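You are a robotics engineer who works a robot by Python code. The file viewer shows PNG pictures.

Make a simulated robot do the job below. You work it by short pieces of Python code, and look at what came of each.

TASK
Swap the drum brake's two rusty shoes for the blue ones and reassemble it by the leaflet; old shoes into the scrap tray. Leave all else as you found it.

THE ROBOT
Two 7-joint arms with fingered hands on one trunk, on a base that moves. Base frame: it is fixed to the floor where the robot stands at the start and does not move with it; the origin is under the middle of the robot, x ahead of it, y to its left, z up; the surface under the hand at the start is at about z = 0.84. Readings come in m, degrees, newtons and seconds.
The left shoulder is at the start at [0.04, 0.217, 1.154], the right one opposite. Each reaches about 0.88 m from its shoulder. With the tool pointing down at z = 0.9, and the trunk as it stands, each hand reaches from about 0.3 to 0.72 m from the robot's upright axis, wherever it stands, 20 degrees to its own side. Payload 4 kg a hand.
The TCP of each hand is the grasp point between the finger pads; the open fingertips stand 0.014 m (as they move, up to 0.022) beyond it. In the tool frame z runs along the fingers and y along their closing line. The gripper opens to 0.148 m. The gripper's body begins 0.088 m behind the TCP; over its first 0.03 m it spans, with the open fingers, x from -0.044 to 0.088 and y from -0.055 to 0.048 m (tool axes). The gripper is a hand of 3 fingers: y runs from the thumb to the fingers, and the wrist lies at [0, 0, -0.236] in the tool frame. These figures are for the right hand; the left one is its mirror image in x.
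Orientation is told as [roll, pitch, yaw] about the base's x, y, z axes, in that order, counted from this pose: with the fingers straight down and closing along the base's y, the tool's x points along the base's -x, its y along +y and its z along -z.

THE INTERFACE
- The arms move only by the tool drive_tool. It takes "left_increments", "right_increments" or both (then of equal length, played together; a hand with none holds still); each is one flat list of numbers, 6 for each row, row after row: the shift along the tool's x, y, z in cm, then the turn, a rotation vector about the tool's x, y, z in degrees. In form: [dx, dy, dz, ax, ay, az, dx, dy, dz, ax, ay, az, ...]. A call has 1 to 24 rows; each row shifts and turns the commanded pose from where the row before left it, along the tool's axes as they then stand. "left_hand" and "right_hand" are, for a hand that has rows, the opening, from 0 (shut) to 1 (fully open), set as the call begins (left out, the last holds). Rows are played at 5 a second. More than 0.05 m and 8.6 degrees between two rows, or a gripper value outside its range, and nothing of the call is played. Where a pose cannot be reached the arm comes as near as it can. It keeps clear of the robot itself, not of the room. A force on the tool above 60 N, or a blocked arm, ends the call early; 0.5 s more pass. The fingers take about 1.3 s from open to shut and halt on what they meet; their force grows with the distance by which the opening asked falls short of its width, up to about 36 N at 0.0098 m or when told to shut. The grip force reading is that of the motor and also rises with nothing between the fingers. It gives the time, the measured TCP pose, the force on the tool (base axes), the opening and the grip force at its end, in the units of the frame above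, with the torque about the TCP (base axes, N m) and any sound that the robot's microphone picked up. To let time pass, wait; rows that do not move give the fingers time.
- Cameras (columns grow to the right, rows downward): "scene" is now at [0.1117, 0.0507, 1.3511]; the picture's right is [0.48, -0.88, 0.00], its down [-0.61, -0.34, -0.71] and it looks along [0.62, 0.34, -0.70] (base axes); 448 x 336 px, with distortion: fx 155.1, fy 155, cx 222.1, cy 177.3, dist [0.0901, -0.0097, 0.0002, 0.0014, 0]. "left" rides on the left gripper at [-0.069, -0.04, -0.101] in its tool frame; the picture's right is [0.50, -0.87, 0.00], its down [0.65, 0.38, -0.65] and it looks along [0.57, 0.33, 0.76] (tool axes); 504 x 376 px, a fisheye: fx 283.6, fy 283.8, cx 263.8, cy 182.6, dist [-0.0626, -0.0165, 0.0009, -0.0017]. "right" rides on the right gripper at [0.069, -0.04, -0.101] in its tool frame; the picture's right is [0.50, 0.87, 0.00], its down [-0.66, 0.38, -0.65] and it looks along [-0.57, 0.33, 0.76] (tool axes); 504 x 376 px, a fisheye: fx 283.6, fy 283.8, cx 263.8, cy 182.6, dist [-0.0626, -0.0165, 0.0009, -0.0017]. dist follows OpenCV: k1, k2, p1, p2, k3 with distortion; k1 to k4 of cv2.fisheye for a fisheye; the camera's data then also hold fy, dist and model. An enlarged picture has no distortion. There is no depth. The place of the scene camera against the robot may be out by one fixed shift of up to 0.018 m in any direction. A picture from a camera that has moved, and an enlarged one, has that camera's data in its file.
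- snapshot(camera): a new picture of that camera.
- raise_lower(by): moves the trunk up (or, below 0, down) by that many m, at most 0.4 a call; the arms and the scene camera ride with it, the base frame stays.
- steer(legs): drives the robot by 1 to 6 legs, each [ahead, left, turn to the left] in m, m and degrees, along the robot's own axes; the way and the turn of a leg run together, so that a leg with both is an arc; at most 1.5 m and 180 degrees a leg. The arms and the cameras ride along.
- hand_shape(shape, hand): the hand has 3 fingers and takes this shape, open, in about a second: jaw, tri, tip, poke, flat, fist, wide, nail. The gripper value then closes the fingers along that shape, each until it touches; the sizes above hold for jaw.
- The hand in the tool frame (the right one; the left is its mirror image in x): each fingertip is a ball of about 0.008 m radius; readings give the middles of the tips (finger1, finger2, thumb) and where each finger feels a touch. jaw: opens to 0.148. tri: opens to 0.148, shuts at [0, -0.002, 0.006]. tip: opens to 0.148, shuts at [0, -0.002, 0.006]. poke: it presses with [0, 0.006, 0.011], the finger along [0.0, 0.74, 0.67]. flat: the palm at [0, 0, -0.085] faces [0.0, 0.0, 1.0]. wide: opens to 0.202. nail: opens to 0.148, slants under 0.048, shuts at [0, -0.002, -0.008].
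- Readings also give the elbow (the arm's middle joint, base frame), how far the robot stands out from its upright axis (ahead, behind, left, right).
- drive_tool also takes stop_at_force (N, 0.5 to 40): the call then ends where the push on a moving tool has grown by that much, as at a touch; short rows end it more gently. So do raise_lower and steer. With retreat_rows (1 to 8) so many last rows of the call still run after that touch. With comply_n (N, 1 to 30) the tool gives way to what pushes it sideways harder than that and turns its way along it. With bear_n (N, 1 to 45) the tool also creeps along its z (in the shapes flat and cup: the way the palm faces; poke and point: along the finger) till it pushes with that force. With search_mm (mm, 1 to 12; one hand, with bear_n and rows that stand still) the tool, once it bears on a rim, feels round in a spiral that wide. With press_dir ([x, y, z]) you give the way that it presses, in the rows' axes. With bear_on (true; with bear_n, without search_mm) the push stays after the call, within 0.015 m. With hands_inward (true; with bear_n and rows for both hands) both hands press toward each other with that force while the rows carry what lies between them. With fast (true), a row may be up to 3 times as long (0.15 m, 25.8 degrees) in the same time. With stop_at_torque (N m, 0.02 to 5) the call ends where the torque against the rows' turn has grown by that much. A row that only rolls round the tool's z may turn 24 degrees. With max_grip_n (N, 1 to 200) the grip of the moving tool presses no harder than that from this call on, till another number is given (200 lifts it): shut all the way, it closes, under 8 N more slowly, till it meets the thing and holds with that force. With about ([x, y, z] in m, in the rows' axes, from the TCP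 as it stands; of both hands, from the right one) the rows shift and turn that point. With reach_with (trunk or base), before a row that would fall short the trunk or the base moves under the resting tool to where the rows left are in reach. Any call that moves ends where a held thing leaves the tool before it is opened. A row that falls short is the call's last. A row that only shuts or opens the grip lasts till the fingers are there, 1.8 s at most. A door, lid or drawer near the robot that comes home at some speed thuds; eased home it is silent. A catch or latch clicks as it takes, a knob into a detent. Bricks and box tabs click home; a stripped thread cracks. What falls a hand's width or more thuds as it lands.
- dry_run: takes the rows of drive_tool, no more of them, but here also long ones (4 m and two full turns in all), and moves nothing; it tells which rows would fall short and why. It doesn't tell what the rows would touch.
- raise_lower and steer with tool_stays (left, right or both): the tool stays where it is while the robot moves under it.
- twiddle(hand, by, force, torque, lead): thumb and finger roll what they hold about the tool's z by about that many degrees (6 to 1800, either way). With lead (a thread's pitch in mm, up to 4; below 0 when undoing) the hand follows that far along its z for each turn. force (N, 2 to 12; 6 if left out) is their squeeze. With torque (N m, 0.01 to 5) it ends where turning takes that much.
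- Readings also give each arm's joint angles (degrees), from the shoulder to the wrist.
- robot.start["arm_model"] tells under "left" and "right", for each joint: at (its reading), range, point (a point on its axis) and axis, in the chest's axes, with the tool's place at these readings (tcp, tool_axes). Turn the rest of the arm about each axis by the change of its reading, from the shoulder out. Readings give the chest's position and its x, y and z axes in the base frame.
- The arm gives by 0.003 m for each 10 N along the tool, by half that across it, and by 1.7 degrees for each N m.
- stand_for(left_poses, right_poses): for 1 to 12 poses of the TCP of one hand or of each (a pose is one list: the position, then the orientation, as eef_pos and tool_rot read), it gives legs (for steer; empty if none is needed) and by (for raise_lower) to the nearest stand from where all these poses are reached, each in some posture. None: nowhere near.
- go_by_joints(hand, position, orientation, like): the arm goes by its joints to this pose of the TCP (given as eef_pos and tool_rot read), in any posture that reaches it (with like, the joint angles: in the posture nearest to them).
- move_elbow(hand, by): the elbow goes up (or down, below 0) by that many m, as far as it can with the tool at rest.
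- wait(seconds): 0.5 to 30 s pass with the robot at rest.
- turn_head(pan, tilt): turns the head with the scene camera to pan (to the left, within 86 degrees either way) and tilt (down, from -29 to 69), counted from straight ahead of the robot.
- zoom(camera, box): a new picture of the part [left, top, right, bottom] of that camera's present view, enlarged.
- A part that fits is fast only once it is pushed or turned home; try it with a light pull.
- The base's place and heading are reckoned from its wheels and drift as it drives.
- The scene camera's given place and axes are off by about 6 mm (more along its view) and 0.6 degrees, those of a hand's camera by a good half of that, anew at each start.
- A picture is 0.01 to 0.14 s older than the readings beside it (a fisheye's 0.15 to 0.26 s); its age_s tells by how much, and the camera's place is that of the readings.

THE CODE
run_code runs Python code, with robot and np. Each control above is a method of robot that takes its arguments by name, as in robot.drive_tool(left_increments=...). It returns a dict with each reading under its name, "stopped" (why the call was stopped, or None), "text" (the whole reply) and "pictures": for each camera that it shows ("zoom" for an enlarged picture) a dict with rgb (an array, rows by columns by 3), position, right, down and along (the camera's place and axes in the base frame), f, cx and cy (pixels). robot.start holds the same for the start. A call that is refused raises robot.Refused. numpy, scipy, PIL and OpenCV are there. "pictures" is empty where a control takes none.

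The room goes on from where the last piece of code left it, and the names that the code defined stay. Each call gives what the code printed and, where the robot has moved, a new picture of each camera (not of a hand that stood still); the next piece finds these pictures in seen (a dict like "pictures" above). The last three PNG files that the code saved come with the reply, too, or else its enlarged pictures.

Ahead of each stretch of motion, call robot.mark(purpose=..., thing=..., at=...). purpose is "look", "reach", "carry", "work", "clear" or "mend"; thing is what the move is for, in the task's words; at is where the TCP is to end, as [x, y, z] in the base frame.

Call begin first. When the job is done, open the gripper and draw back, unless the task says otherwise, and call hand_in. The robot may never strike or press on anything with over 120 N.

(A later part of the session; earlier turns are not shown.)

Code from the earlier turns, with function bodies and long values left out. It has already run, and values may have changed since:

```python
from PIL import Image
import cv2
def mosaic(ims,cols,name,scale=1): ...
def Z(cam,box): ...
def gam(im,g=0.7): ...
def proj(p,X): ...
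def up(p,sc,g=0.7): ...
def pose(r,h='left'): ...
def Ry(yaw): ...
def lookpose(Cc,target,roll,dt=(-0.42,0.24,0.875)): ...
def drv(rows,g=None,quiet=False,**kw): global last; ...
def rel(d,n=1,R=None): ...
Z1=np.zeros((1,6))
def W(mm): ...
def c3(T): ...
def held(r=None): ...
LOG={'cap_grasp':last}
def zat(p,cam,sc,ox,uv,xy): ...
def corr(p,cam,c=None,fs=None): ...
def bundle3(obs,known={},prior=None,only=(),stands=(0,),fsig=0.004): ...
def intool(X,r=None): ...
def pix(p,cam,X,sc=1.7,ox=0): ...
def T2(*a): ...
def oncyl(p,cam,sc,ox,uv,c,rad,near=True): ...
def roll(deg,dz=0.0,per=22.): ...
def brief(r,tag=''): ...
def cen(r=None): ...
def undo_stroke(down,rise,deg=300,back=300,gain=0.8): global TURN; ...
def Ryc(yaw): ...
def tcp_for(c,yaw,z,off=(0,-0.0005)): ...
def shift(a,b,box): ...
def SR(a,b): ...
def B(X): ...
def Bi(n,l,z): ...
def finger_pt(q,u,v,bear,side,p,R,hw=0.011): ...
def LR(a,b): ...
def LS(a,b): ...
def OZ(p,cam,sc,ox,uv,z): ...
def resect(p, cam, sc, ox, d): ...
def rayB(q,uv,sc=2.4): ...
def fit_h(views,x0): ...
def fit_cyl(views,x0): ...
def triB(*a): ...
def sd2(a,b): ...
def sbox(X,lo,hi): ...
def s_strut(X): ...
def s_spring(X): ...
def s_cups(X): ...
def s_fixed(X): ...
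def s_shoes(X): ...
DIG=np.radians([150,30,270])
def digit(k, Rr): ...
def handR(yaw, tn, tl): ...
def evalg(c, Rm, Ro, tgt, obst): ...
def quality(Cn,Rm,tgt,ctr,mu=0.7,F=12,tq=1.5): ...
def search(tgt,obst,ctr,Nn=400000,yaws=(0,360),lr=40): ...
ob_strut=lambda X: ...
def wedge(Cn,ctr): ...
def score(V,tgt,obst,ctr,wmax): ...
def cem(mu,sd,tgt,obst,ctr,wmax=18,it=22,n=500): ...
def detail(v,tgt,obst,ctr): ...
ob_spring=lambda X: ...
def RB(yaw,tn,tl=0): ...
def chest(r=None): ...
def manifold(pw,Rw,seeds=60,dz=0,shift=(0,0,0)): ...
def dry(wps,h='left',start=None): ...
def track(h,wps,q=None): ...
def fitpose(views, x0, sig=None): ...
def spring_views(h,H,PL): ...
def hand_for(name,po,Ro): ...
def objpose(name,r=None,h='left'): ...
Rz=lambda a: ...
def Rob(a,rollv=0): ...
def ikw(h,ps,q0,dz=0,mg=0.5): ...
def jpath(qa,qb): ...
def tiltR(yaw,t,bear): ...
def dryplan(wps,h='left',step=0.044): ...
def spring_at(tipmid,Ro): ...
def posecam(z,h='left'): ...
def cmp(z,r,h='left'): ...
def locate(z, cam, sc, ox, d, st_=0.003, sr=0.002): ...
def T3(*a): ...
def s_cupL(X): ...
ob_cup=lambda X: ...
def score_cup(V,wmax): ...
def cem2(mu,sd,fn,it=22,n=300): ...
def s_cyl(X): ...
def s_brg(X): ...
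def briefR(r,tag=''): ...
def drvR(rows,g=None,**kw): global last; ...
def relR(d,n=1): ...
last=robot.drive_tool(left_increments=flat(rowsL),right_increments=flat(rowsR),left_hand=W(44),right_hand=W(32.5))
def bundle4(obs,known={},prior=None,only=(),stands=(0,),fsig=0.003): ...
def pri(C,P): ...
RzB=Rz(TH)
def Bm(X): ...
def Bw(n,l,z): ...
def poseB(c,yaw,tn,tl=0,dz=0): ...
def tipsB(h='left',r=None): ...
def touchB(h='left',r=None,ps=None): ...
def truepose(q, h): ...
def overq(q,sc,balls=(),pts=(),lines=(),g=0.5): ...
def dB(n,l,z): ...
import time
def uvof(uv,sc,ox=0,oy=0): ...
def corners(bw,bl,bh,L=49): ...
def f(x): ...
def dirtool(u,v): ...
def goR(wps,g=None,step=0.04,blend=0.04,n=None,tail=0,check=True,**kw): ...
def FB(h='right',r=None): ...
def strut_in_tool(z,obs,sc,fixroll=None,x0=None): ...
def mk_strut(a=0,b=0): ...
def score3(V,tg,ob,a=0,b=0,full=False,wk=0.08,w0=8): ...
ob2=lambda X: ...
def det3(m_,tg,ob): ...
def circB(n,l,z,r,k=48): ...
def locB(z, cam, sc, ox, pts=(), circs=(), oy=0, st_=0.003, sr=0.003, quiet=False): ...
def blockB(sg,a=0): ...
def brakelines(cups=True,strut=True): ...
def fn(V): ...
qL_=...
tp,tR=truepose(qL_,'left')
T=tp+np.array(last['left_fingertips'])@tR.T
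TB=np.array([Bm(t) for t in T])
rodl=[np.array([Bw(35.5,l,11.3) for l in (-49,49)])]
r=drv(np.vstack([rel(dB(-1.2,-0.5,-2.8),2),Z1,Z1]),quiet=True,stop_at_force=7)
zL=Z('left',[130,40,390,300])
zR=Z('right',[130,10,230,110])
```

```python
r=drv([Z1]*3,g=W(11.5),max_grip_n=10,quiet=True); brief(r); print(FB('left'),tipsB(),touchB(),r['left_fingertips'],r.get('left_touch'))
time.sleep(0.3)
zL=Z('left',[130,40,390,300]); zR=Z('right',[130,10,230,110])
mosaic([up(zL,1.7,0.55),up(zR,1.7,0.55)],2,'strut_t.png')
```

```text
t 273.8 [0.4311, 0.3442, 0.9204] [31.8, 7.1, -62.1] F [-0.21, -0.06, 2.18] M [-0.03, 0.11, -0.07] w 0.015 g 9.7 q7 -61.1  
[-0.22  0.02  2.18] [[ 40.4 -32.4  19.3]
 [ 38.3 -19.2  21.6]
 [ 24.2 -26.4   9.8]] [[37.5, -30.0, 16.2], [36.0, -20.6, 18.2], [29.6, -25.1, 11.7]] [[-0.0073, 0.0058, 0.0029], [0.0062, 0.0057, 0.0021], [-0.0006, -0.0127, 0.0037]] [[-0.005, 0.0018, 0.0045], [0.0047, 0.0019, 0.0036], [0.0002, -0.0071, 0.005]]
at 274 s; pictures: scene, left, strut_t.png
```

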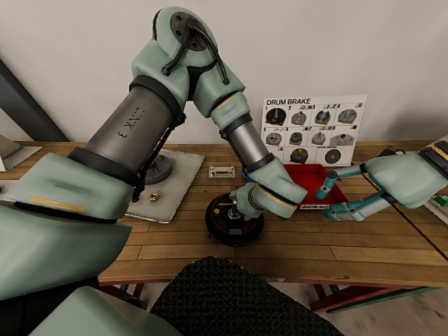

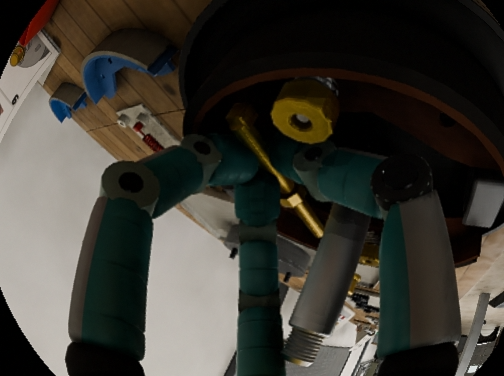

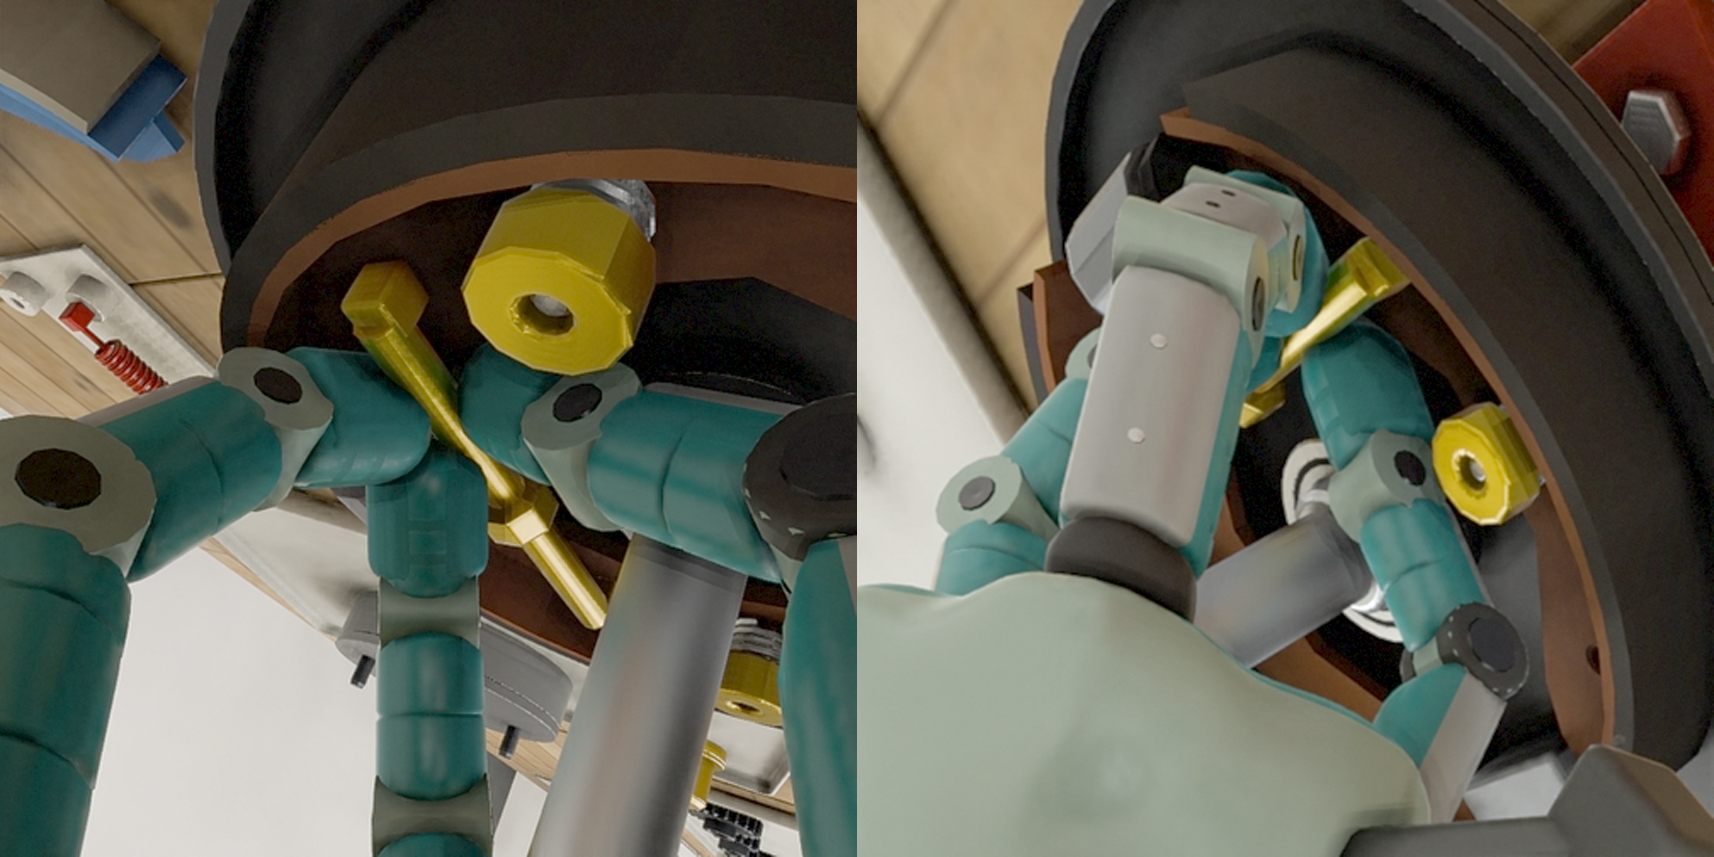

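```python
SG=dict(r=dict(last),zL=zL,zR=zR)
robot.mark(purpose='carry',thing='strut',at=(pose(last)[0]+dB(0,0,105)).round(4).tolist())
r=drv(np.vstack([rel(dB(0,0,6),3),Z1,Z1]),quiet=True,stop_at_force=6); brief(r); print(FB('left'),tipsB(),r['left_fingertips'],r.get('left_touch'))
time.sleep(0.3)
zL=Z('left',[130,40,390,300]); zR=Z('right',[130,10,230,110])
mosaic([up(zL,1.7,0.55),up(zR,1.7,0.55)],2,'strut_u.png')
```

```text
t 275.5 [0.4306, 0.3444, 0.9247] [31.9, 7.1, -62.1] F [-0.08, 0.01, -0.17] M [-0.01, 0.0, 0.02] w 0.0123 g 4.6 q7 -61.4  
[-0.07  0.04 -0.17] [[ 39.5 -32.3  22.3]
 [ 39.3 -17.2  24.3]
 [ 25.2 -25.3  15.3]] [[-0.0077, 0.0047, 0.0037], [0.0075, 0.0061, 0.0045], [0.0001, -0.0109, 0.0035]] [[-0.0062, 0.0015, 0.0076], [0.0062, 0.0012, 0.0105], [-0.0017, -0.0056, 0.0095]]
at 275 s; pictures: scene, left, strut_u.png
```

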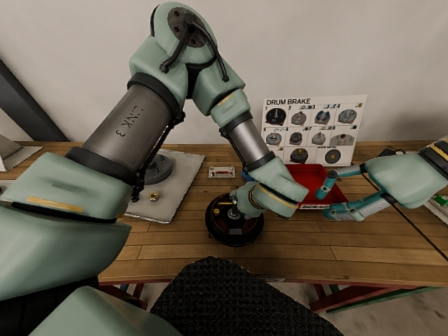

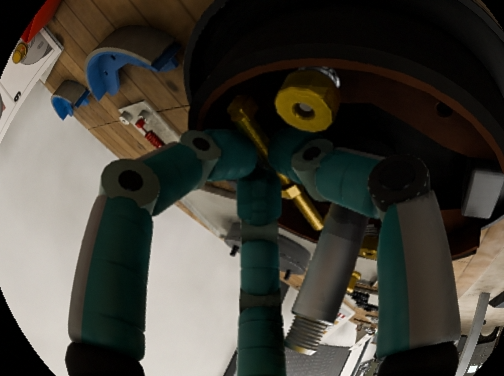

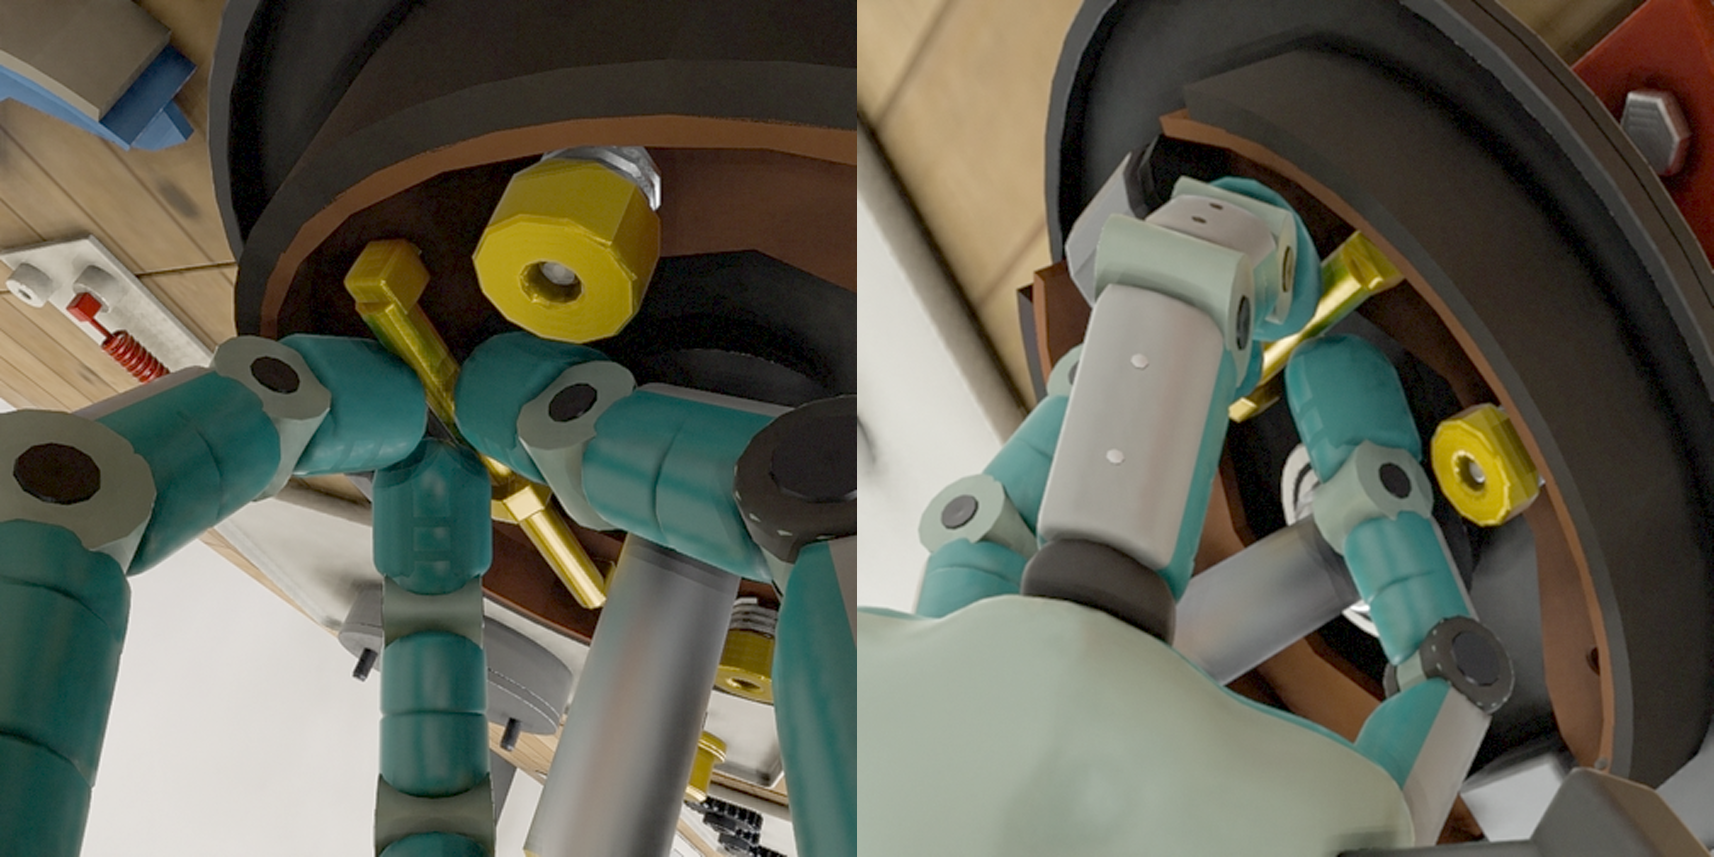

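```python
print(type(LOG), len(LOG))
try:
    for k,v in (LOG.items() if isinstance(LOG,dict) else enumerate(LOG)):
        if isinstance(v,dict) and 'left_shape' in v: print(k,v['t'],v['left_shape'],v['left_width'],v['left_gripper_force'],v['left_fingertips'],v.get('left_touch'))
        else: print(k,type(v))
except Exception as e: print(e)
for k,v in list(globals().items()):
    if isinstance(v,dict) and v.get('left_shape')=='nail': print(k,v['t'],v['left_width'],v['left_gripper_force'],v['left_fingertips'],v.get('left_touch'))
import os
print(sorted(os.listdir('.'),key=os.path.getmtime))
```

```text
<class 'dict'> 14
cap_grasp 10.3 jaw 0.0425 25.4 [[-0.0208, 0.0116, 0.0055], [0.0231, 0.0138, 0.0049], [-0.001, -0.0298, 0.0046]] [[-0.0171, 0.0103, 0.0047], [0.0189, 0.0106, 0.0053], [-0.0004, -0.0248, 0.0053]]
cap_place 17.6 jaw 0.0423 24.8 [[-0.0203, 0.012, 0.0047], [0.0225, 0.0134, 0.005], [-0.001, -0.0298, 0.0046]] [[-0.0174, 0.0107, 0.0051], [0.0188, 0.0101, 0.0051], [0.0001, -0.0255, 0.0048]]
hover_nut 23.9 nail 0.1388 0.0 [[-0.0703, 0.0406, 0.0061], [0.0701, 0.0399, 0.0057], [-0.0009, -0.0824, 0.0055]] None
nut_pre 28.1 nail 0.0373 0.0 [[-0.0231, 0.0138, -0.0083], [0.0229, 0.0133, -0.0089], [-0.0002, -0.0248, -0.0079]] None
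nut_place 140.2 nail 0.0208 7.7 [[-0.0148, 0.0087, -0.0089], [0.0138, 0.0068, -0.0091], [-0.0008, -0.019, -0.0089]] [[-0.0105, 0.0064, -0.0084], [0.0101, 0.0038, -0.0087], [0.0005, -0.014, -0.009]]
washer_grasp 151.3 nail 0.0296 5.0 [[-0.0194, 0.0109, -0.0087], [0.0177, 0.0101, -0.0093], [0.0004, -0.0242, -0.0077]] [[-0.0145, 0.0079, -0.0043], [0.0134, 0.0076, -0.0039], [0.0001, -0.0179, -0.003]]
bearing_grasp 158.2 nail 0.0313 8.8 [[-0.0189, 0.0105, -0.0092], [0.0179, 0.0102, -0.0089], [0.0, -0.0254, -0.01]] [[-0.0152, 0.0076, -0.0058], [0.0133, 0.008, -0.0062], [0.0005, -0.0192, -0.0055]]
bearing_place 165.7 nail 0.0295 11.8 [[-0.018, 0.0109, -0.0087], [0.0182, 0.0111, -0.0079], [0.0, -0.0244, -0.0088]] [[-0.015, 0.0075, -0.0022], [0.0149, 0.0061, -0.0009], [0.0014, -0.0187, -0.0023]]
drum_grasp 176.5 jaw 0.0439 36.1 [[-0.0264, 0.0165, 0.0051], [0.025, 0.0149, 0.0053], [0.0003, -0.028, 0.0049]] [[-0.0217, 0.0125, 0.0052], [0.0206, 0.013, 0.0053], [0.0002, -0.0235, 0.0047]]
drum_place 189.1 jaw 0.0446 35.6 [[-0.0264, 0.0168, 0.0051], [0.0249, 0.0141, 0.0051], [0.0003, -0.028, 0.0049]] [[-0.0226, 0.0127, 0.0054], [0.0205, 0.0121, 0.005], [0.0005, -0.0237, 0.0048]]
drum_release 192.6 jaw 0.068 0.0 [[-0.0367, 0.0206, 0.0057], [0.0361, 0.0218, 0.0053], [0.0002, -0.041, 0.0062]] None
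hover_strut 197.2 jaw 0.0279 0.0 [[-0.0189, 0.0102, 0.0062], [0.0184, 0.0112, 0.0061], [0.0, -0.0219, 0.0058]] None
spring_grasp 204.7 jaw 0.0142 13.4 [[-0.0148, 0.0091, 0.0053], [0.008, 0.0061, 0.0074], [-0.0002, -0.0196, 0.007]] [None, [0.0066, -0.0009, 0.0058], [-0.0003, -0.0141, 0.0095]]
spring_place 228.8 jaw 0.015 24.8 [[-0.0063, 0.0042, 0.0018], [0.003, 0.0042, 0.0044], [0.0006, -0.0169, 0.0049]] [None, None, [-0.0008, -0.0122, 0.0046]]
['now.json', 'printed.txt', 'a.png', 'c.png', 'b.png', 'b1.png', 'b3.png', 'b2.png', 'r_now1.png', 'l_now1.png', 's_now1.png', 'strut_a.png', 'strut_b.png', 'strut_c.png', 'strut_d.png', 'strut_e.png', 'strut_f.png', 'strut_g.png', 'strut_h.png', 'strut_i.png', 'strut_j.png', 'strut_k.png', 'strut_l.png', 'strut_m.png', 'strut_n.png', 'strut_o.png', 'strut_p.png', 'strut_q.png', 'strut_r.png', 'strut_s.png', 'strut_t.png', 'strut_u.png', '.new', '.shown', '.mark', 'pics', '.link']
at 275 s; pictures: none, as the robot has not moved
```

```python
print(os.getcwd()); L=sorted(os.listdir('pics')); print(len(L),L[:10],L[-10:])
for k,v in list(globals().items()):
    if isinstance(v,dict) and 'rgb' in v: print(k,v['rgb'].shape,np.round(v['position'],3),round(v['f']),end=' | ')
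print()
for k,v in LOG.items(): print(k,list(v.get('pictures',{}).keys()),end='; ')
```

```text
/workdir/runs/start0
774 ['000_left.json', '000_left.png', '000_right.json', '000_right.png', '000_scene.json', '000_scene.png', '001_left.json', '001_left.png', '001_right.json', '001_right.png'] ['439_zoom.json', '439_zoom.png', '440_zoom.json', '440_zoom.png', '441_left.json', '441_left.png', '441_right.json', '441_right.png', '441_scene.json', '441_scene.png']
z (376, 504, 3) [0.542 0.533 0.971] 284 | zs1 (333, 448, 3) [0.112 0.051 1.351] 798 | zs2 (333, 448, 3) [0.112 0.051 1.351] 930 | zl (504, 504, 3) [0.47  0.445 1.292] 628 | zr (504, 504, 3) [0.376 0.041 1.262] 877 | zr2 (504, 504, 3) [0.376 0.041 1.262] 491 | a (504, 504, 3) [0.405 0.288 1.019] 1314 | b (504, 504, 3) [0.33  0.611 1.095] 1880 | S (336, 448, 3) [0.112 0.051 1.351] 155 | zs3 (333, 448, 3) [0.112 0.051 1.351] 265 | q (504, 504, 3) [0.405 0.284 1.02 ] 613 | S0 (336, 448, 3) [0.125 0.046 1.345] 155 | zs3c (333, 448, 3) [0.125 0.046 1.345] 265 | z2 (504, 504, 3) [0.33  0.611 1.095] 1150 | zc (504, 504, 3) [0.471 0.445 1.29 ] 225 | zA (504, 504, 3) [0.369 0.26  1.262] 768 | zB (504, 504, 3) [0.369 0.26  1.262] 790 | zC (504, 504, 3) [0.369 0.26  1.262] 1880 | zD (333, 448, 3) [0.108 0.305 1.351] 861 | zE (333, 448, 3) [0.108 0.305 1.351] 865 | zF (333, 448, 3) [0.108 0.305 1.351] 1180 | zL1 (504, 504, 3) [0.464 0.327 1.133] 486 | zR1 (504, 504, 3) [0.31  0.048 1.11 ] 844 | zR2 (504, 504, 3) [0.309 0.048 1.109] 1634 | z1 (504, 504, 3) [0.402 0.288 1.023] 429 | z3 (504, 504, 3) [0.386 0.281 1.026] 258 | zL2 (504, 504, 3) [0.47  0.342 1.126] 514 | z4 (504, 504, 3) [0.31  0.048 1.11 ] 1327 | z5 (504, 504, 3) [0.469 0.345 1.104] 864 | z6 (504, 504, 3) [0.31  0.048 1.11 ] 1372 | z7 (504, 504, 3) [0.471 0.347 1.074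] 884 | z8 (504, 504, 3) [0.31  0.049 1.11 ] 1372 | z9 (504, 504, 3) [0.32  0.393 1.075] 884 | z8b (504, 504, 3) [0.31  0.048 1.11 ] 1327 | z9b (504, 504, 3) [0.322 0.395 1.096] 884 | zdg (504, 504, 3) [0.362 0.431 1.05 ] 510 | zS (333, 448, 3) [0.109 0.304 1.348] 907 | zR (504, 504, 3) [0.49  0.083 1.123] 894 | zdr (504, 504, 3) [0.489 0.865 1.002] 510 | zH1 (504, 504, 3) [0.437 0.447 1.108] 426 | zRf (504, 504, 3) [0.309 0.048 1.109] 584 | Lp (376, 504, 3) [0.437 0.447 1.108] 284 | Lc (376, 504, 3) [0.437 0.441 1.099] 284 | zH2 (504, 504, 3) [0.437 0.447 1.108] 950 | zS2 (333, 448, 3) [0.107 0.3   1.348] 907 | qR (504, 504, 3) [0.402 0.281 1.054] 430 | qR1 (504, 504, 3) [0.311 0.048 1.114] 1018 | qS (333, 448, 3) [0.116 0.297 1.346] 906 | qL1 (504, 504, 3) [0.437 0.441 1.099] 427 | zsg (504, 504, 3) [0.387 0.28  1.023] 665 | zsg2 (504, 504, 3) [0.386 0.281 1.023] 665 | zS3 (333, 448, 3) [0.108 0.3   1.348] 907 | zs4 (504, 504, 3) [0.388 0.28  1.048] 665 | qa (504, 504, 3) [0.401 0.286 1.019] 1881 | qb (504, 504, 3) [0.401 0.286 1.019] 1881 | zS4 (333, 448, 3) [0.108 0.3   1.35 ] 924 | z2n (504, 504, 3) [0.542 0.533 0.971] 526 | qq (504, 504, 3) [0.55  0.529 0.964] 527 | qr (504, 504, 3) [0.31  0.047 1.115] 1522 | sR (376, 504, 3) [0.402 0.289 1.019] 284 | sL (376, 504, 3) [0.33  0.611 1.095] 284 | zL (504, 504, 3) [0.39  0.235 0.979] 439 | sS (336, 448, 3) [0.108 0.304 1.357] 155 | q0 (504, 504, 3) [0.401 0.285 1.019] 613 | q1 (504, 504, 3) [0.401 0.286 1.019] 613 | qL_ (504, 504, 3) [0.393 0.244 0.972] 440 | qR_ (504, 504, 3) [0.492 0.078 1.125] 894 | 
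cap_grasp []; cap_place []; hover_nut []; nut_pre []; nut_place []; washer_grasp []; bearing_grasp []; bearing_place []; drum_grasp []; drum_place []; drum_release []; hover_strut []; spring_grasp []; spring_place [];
at 275 s; pictures: none, as the robot has not moved
```

```python
import json
Ls=[x for x in L if x.endswith('_left.png')]
print(Ls)
ims=[]
for x in Ls[3:27]:
    im=cv2.resize(gam(np.array(Image.open('pics/'+x).convert('RGB')),0.6),None,fx=0.55,fy=0.55,interpolation=cv2.INTER_AREA); im=np.ascontiguousarray(im); cv2.putText(im,x[:3],(5,18),0,0.6,(255,255,0),2); ims.append(im)
mosaic(ims,6,'old_left.png')
```

```text
['000_left.png', '001_left.png', '038_left.png', '054_left.png', '056_left.png', '072_left.png', '075_left.png', '082_left.png', '084_left.png', '088_left.png', '096_left.png', '102_left.png', '107_left.png', '112_left.png', '114_left.png', '118_left.png', '124_left.png', '130_left.png', '139_left.png', '143_left.png', '150_left.png', '156_left.png', '162_left.png', '167_left.png', '171_left.png', '175_left.png', '180_left.png', '184_left.png', '191_left.png', '199_left.png', '206_left.png', '210_left.png', '214_left.png', '220_left.png', '228_left.png', '236_left.png', '239_left.png', '242_left.png', '247_left.png', '249_left.png', '256_left.png', '258_left.png', '266_left.png', '273_left.png', '276_left.png', '279_left.png', '283_left.png', '288_left.png', '292_left.png', '295_left.png', '310_left.png', '323_left.png', '331_left.png', '336_left.png', '338_left.png', '342_left.png', '346_left.png', '349_left.png', '355_left.png', '359_left.png', '361_left.png', '367_left.png', '371_left.png', '381_left.png', '385_left.png', '389_left.png', '393_left.png', '399_left.png', '404_left.png', '410_left.png', '414_left.png', '421_left.png', '425_left.png',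 '429_left.png', '433_left.png', '437_left.png', '441_left.png']
at 275 s; pictures: old_left.png
```

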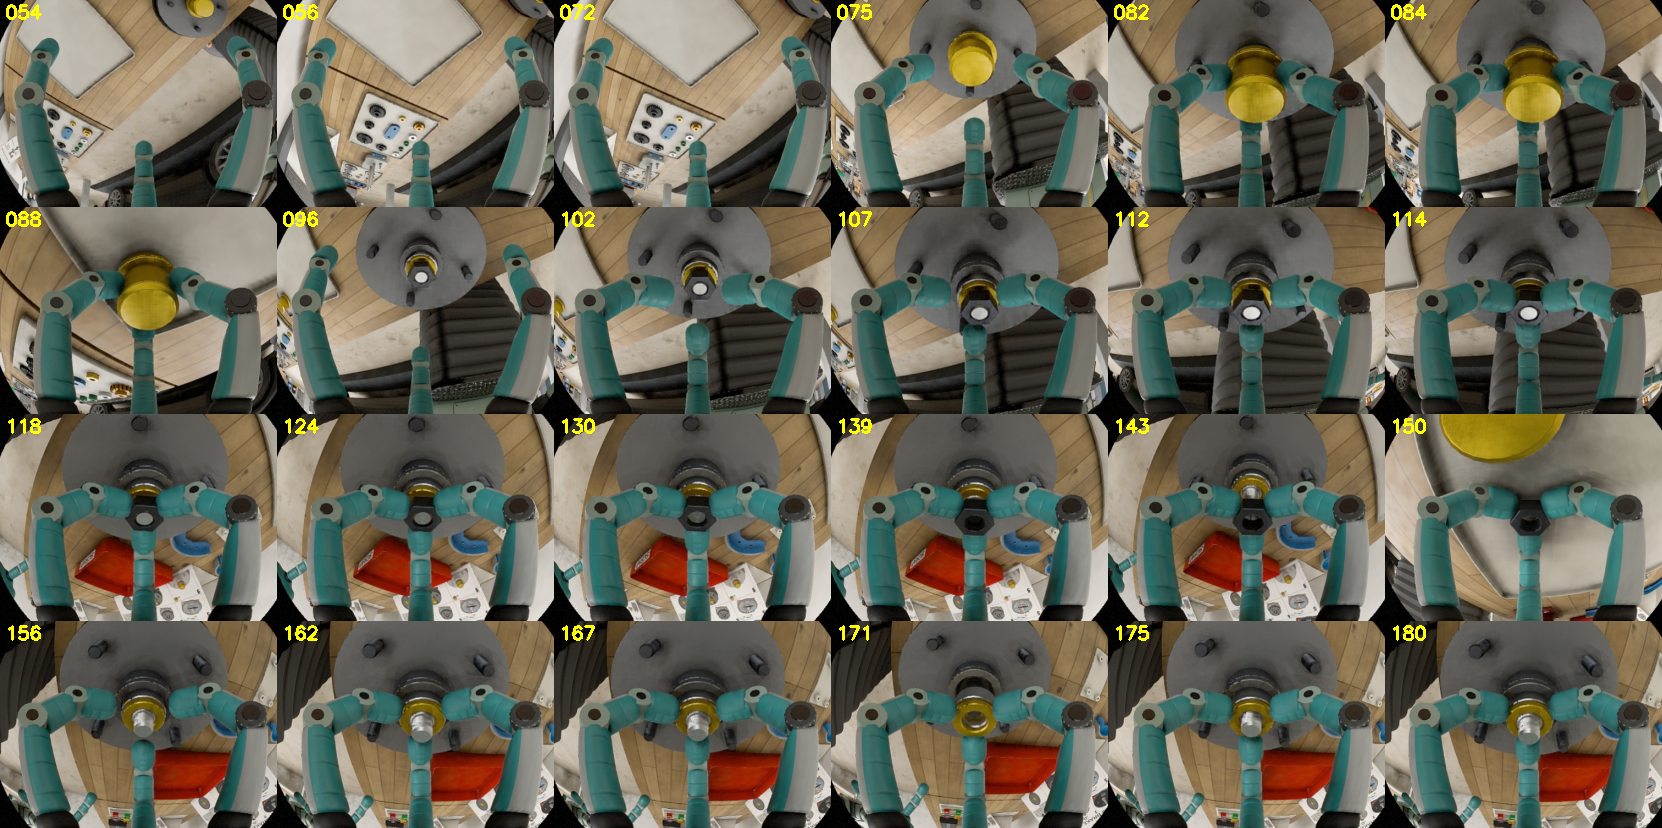

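```python
print([x for x in L if x.endswith('.png') and 101<=int(x[:3])<=113],[x for x in L if x.endswith('.png') and 149<=int(x[:3])<=166])
def ld(x):
    d=json.load(open('pics/'+x+'.json')); d['rgb']=np.array(Image.open('pics/'+x+'.png').convert('RGB')); return d
ims=[]
for x in [x[:-4] for x in L if x.endswith('zoom.png') and (102<=int(x[:3])<=112 or 156<=int(x[:3])<=162)]:
    im=np.ascontiguousarray(up(ld(x),1.0,0.55)); cv2.putText(im,x,(5,18),0,0.6,(255,255,0),2); ims.append(im)
mosaic(ims,4,'old_zoom.png')
```

```text
['101_zoom.png', '102_left.png', '102_right.png', '102_scene.png', '105_zoom.png', '106_zoom.png', '107_left.png', '107_right.png', '107_scene.png', '110_zoom.png', '111_zoom.png', '112_left.png', '112_right.png', '112_scene.png'] ['149_zoom.png', '150_left.png', '150_right.png', '150_scene.png', '154_zoom.png', '155_zoom.png', '156_left.png', '156_right.png', '156_scene.png', '160_zoom.png', '161_zoom.png', '162_left.png', '162_right.png', '162_scene.png', '165_zoom.png', '166_zoom.png']
at 275 s; pictures: none, as the robot has not moved
```

View /workdir/runs/start0/old_zoom.png

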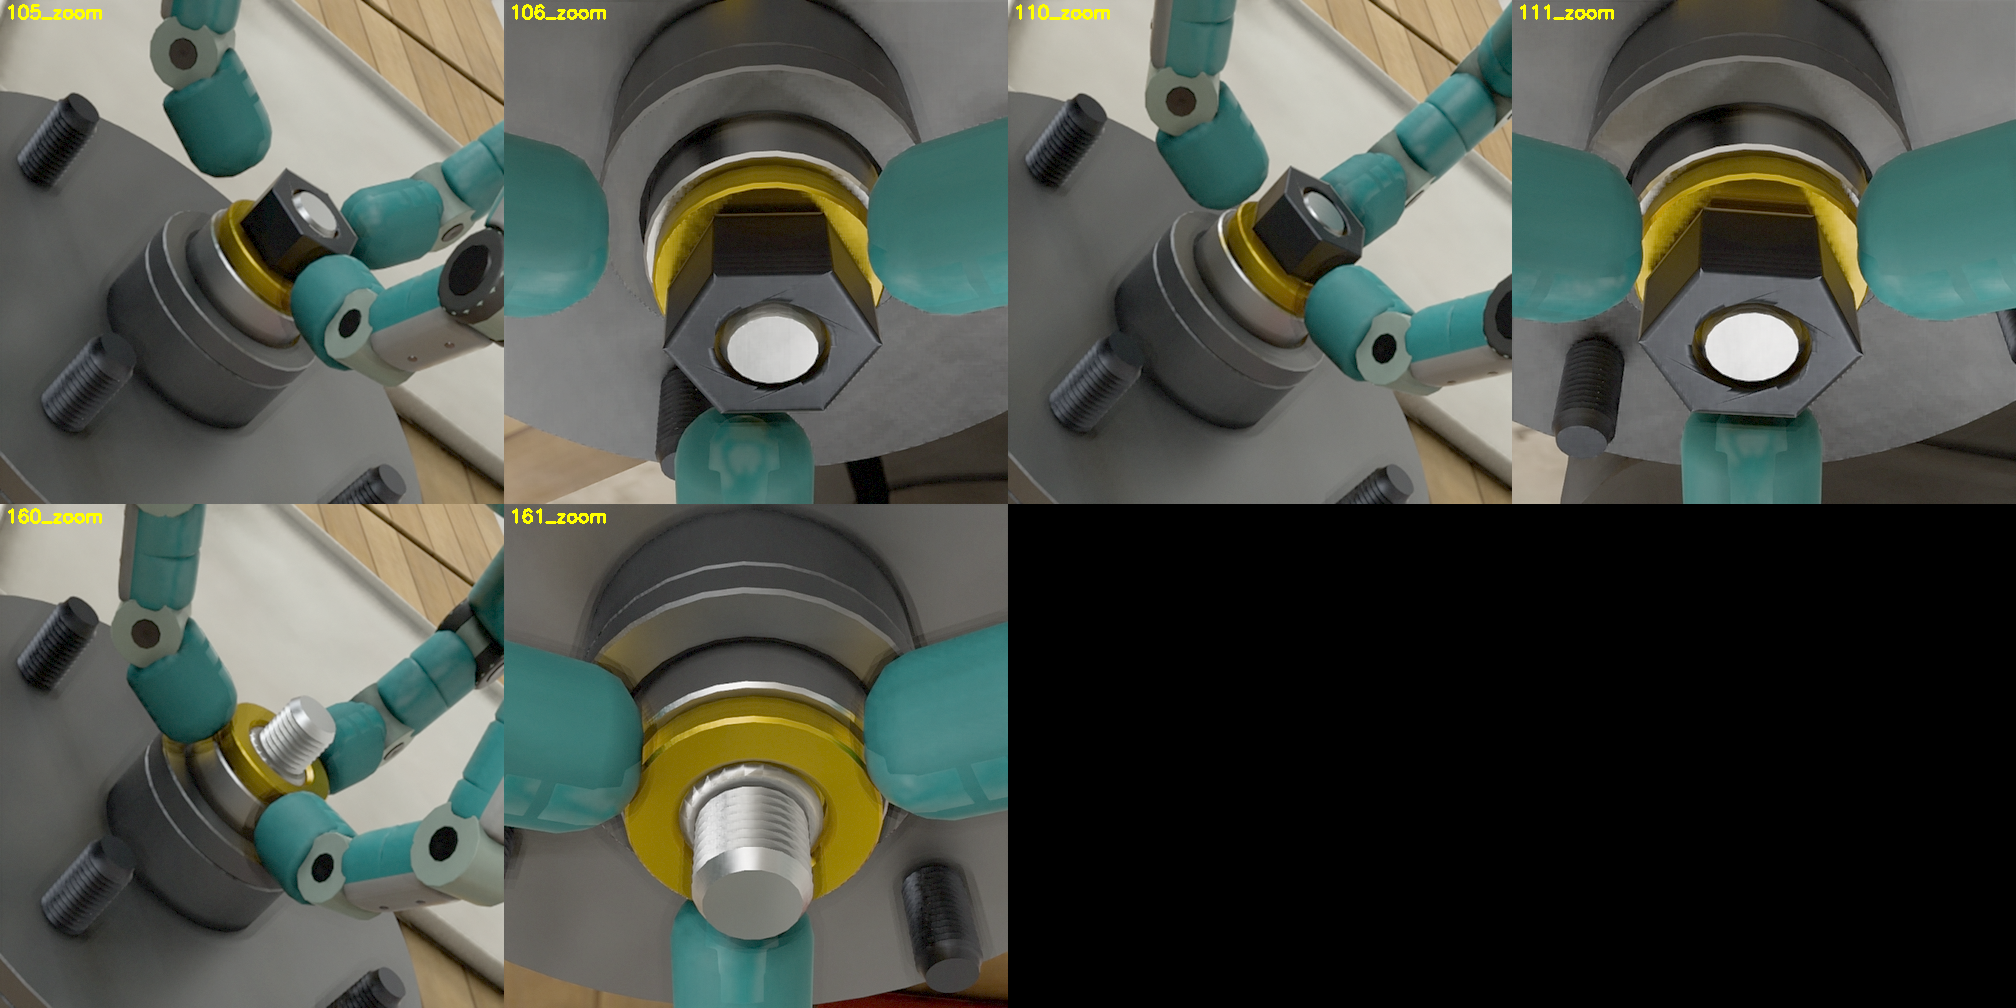

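```python
A1=ld('102_left'); A2=ld('150_left'); A3=ld('105_zoom')
print({k:(v if k!='rgb' else 0) for k,v in A1.items()})
def toolpic(p,h='left'):
    q=corr(p,h); tp,tR=truepose(q,h); q=dict(q); q['position']=tR.T@(q['position']-tp)
    for k in ('right','down','along'): q[k]=tR.T@q[k]
    return q
def gridview(q,k,off,box=(0,75,-70,15),s=10):
    # rectify the picture onto the side plane of digit k
    e=np.array([np.cos(DIG[k]),np.sin(DIG[k]),0]); w=np.array([-e[1],e[0],0]); w*=np.sign(w@q['position'])
    rr,zz=np.meshgrid(np.arange(box[0],box[1],1/s),np.arange(box[2],box[3],1/s))
    X=(rr[...,None]*e+zz[...,None]*[0,0,1]+off*w)/1000; uv=proj(q,X.reshape(-1,3)).reshape(*rr.shape,2).astype(np.float32)
    im=cv2.remap(gam(q['rgb'],0.6),uv[...,0],uv[...,1],cv2.INTER_CUBIC)
    for r_ in range(0,box[1],10): cv2.line(im,(int((r_-box[0])*s),0),(int((r_-box[0])*s),im.shape[0]),(255,255,0),1)
    for z_ in range(box[2],box[3],10): cv2.line(im,(0,int((z_-box[2])*s)),(im.shape[1],int((z_-box[2])*s)),(255,255,0) if z_ else (255,0,0),1)
    return im
t1=toolpic(A1); t2=toolpic(A2); t3=toolpic(ld('421_left'))
mosaic([gridview(t,k,9,s=7) for k in (0,2) for t in (t1,t2,t3)],3,'nailgeo.png')
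```

```text
{'position': [0.4692, 0.3448, 1.1035], 'right': [-0.1719, -0.9851, -0.002], 'down': [-0.7468, 0.129, 0.6523], 'along': [-0.6424, 0.1136, -0.7579], 'f': 283.6, 'cx': 263.8, 'cy': 182.6, 'fy': 283.8, 'dist': [-0.0626, -0.0165, 0.0009, -0.0017], 'model': 'fisheye', 'age_s': 0.159, 'rgb': 0}
at 275 s; pictures: nailgeo.png
```

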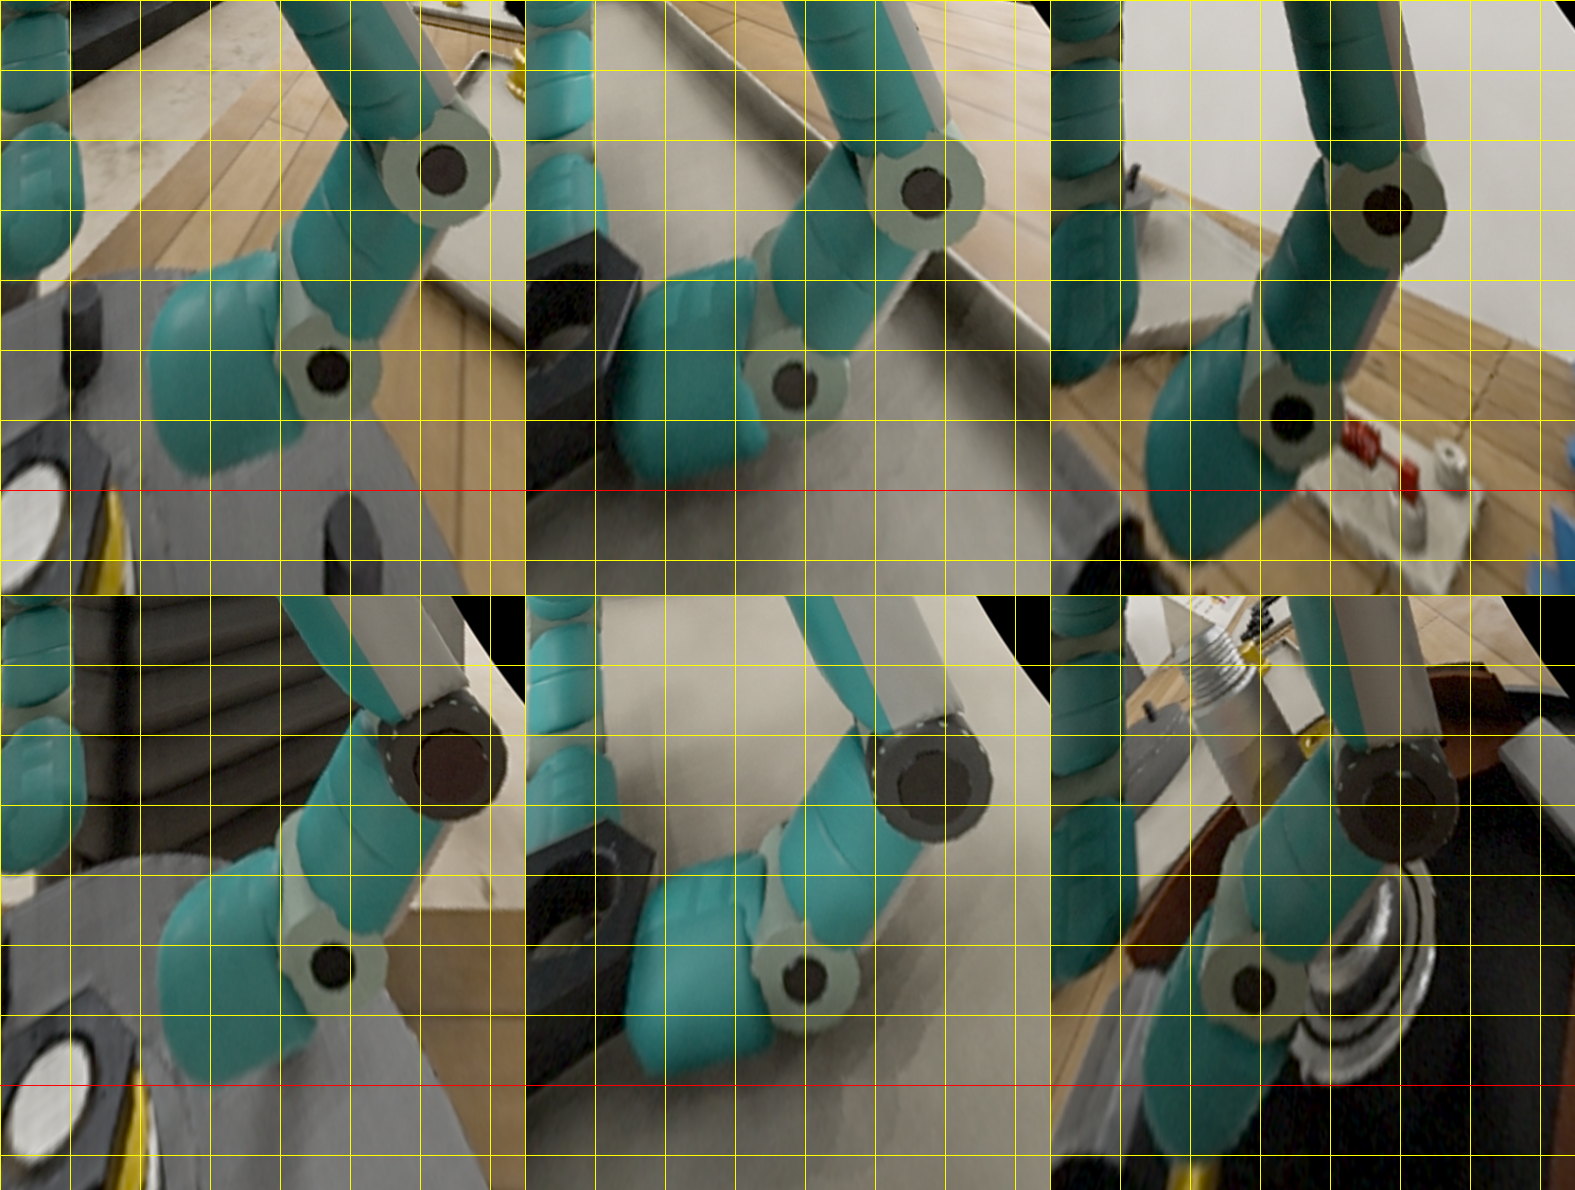

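```python
def intoolpic(p,cam,pl):
    q=corr(p,cam) if cam else dict(p); tp,tR=pl; q=dict(q); q['position']=tR.T@(q['position']-tp)
    for k in ('right','down','along'): q[k]=tR.T@q[k]
    return q
pl=truepose(corr(A1,'left'),'left'); print(pl[0],LOG['nut_pre']['left_eef_pos'])
t4=intoolpic(A3,'right',pl); print(t4['position'])
ims=[]
for k in range(3):
    e=np.array([np.cos(DIG[k]),np.sin(DIG[k]),0]); w=np.array([-e[1],e[0],0]); v=t4['position']/np.linalg.norm(t4['position']); print(k,np.degrees(np.arccos(abs(v@w))))
    im=gridview(t4,k,0,box=(0,70,-40,20),s=8); cv2.circle(im,(int(26.7*8),int((40-8.5)*8)),64,(255,0,255),1); ims.append(im)
mosaic(ims,3,'nailgeo2.png')
```

```text
[0.3912 0.3586 1.0028] [0.3913, 0.3559, 0.9717]
[ 0.1816 -0.2642 -0.1107]
0 65.98746996581875
1 19.556185626264337
2 57.63049863994141
at 275 s; pictures: nailgeo2.png
```

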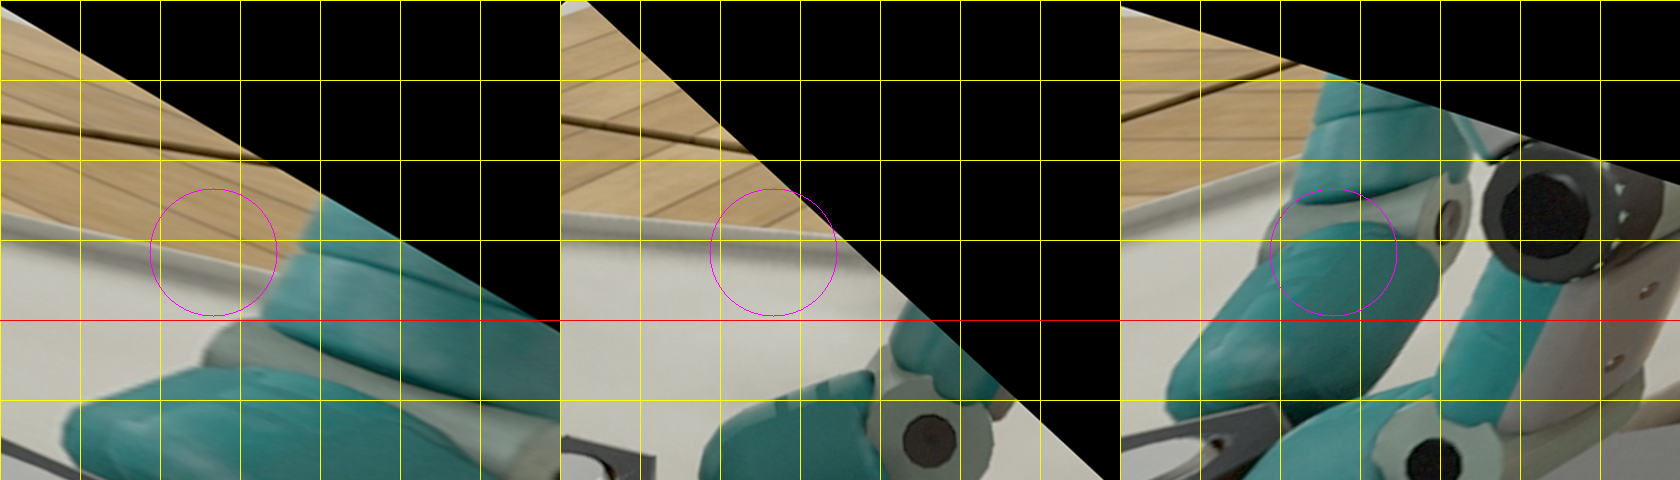

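```python
ims=[]
for zn,ln,Rb in (('105_zoom','106_zoom',26.7),('110_zoom','111_zoom',26.7),('160_zoom','161_zoom',21.5)):
    pl=truepose(corr(ld(ln[:0]+{'106_zoom':'107_left','111_zoom':'112_left','161_zoom':'162_left'}[ln]),'left'),'left'); t4=intoolpic(ld(zn),'right',pl)
    im=gridview(t4,1,0,box=(5,65,-35,15),s=9); cv2.circle(im,(int((Rb-5)*9),int((35-8.5)*9)),72,(255,0,255),1); ims.append(im)
mosaic(ims,3,'nailgeo3.png')
```

```text
at 275 s; pictures: nailgeo3.png
```

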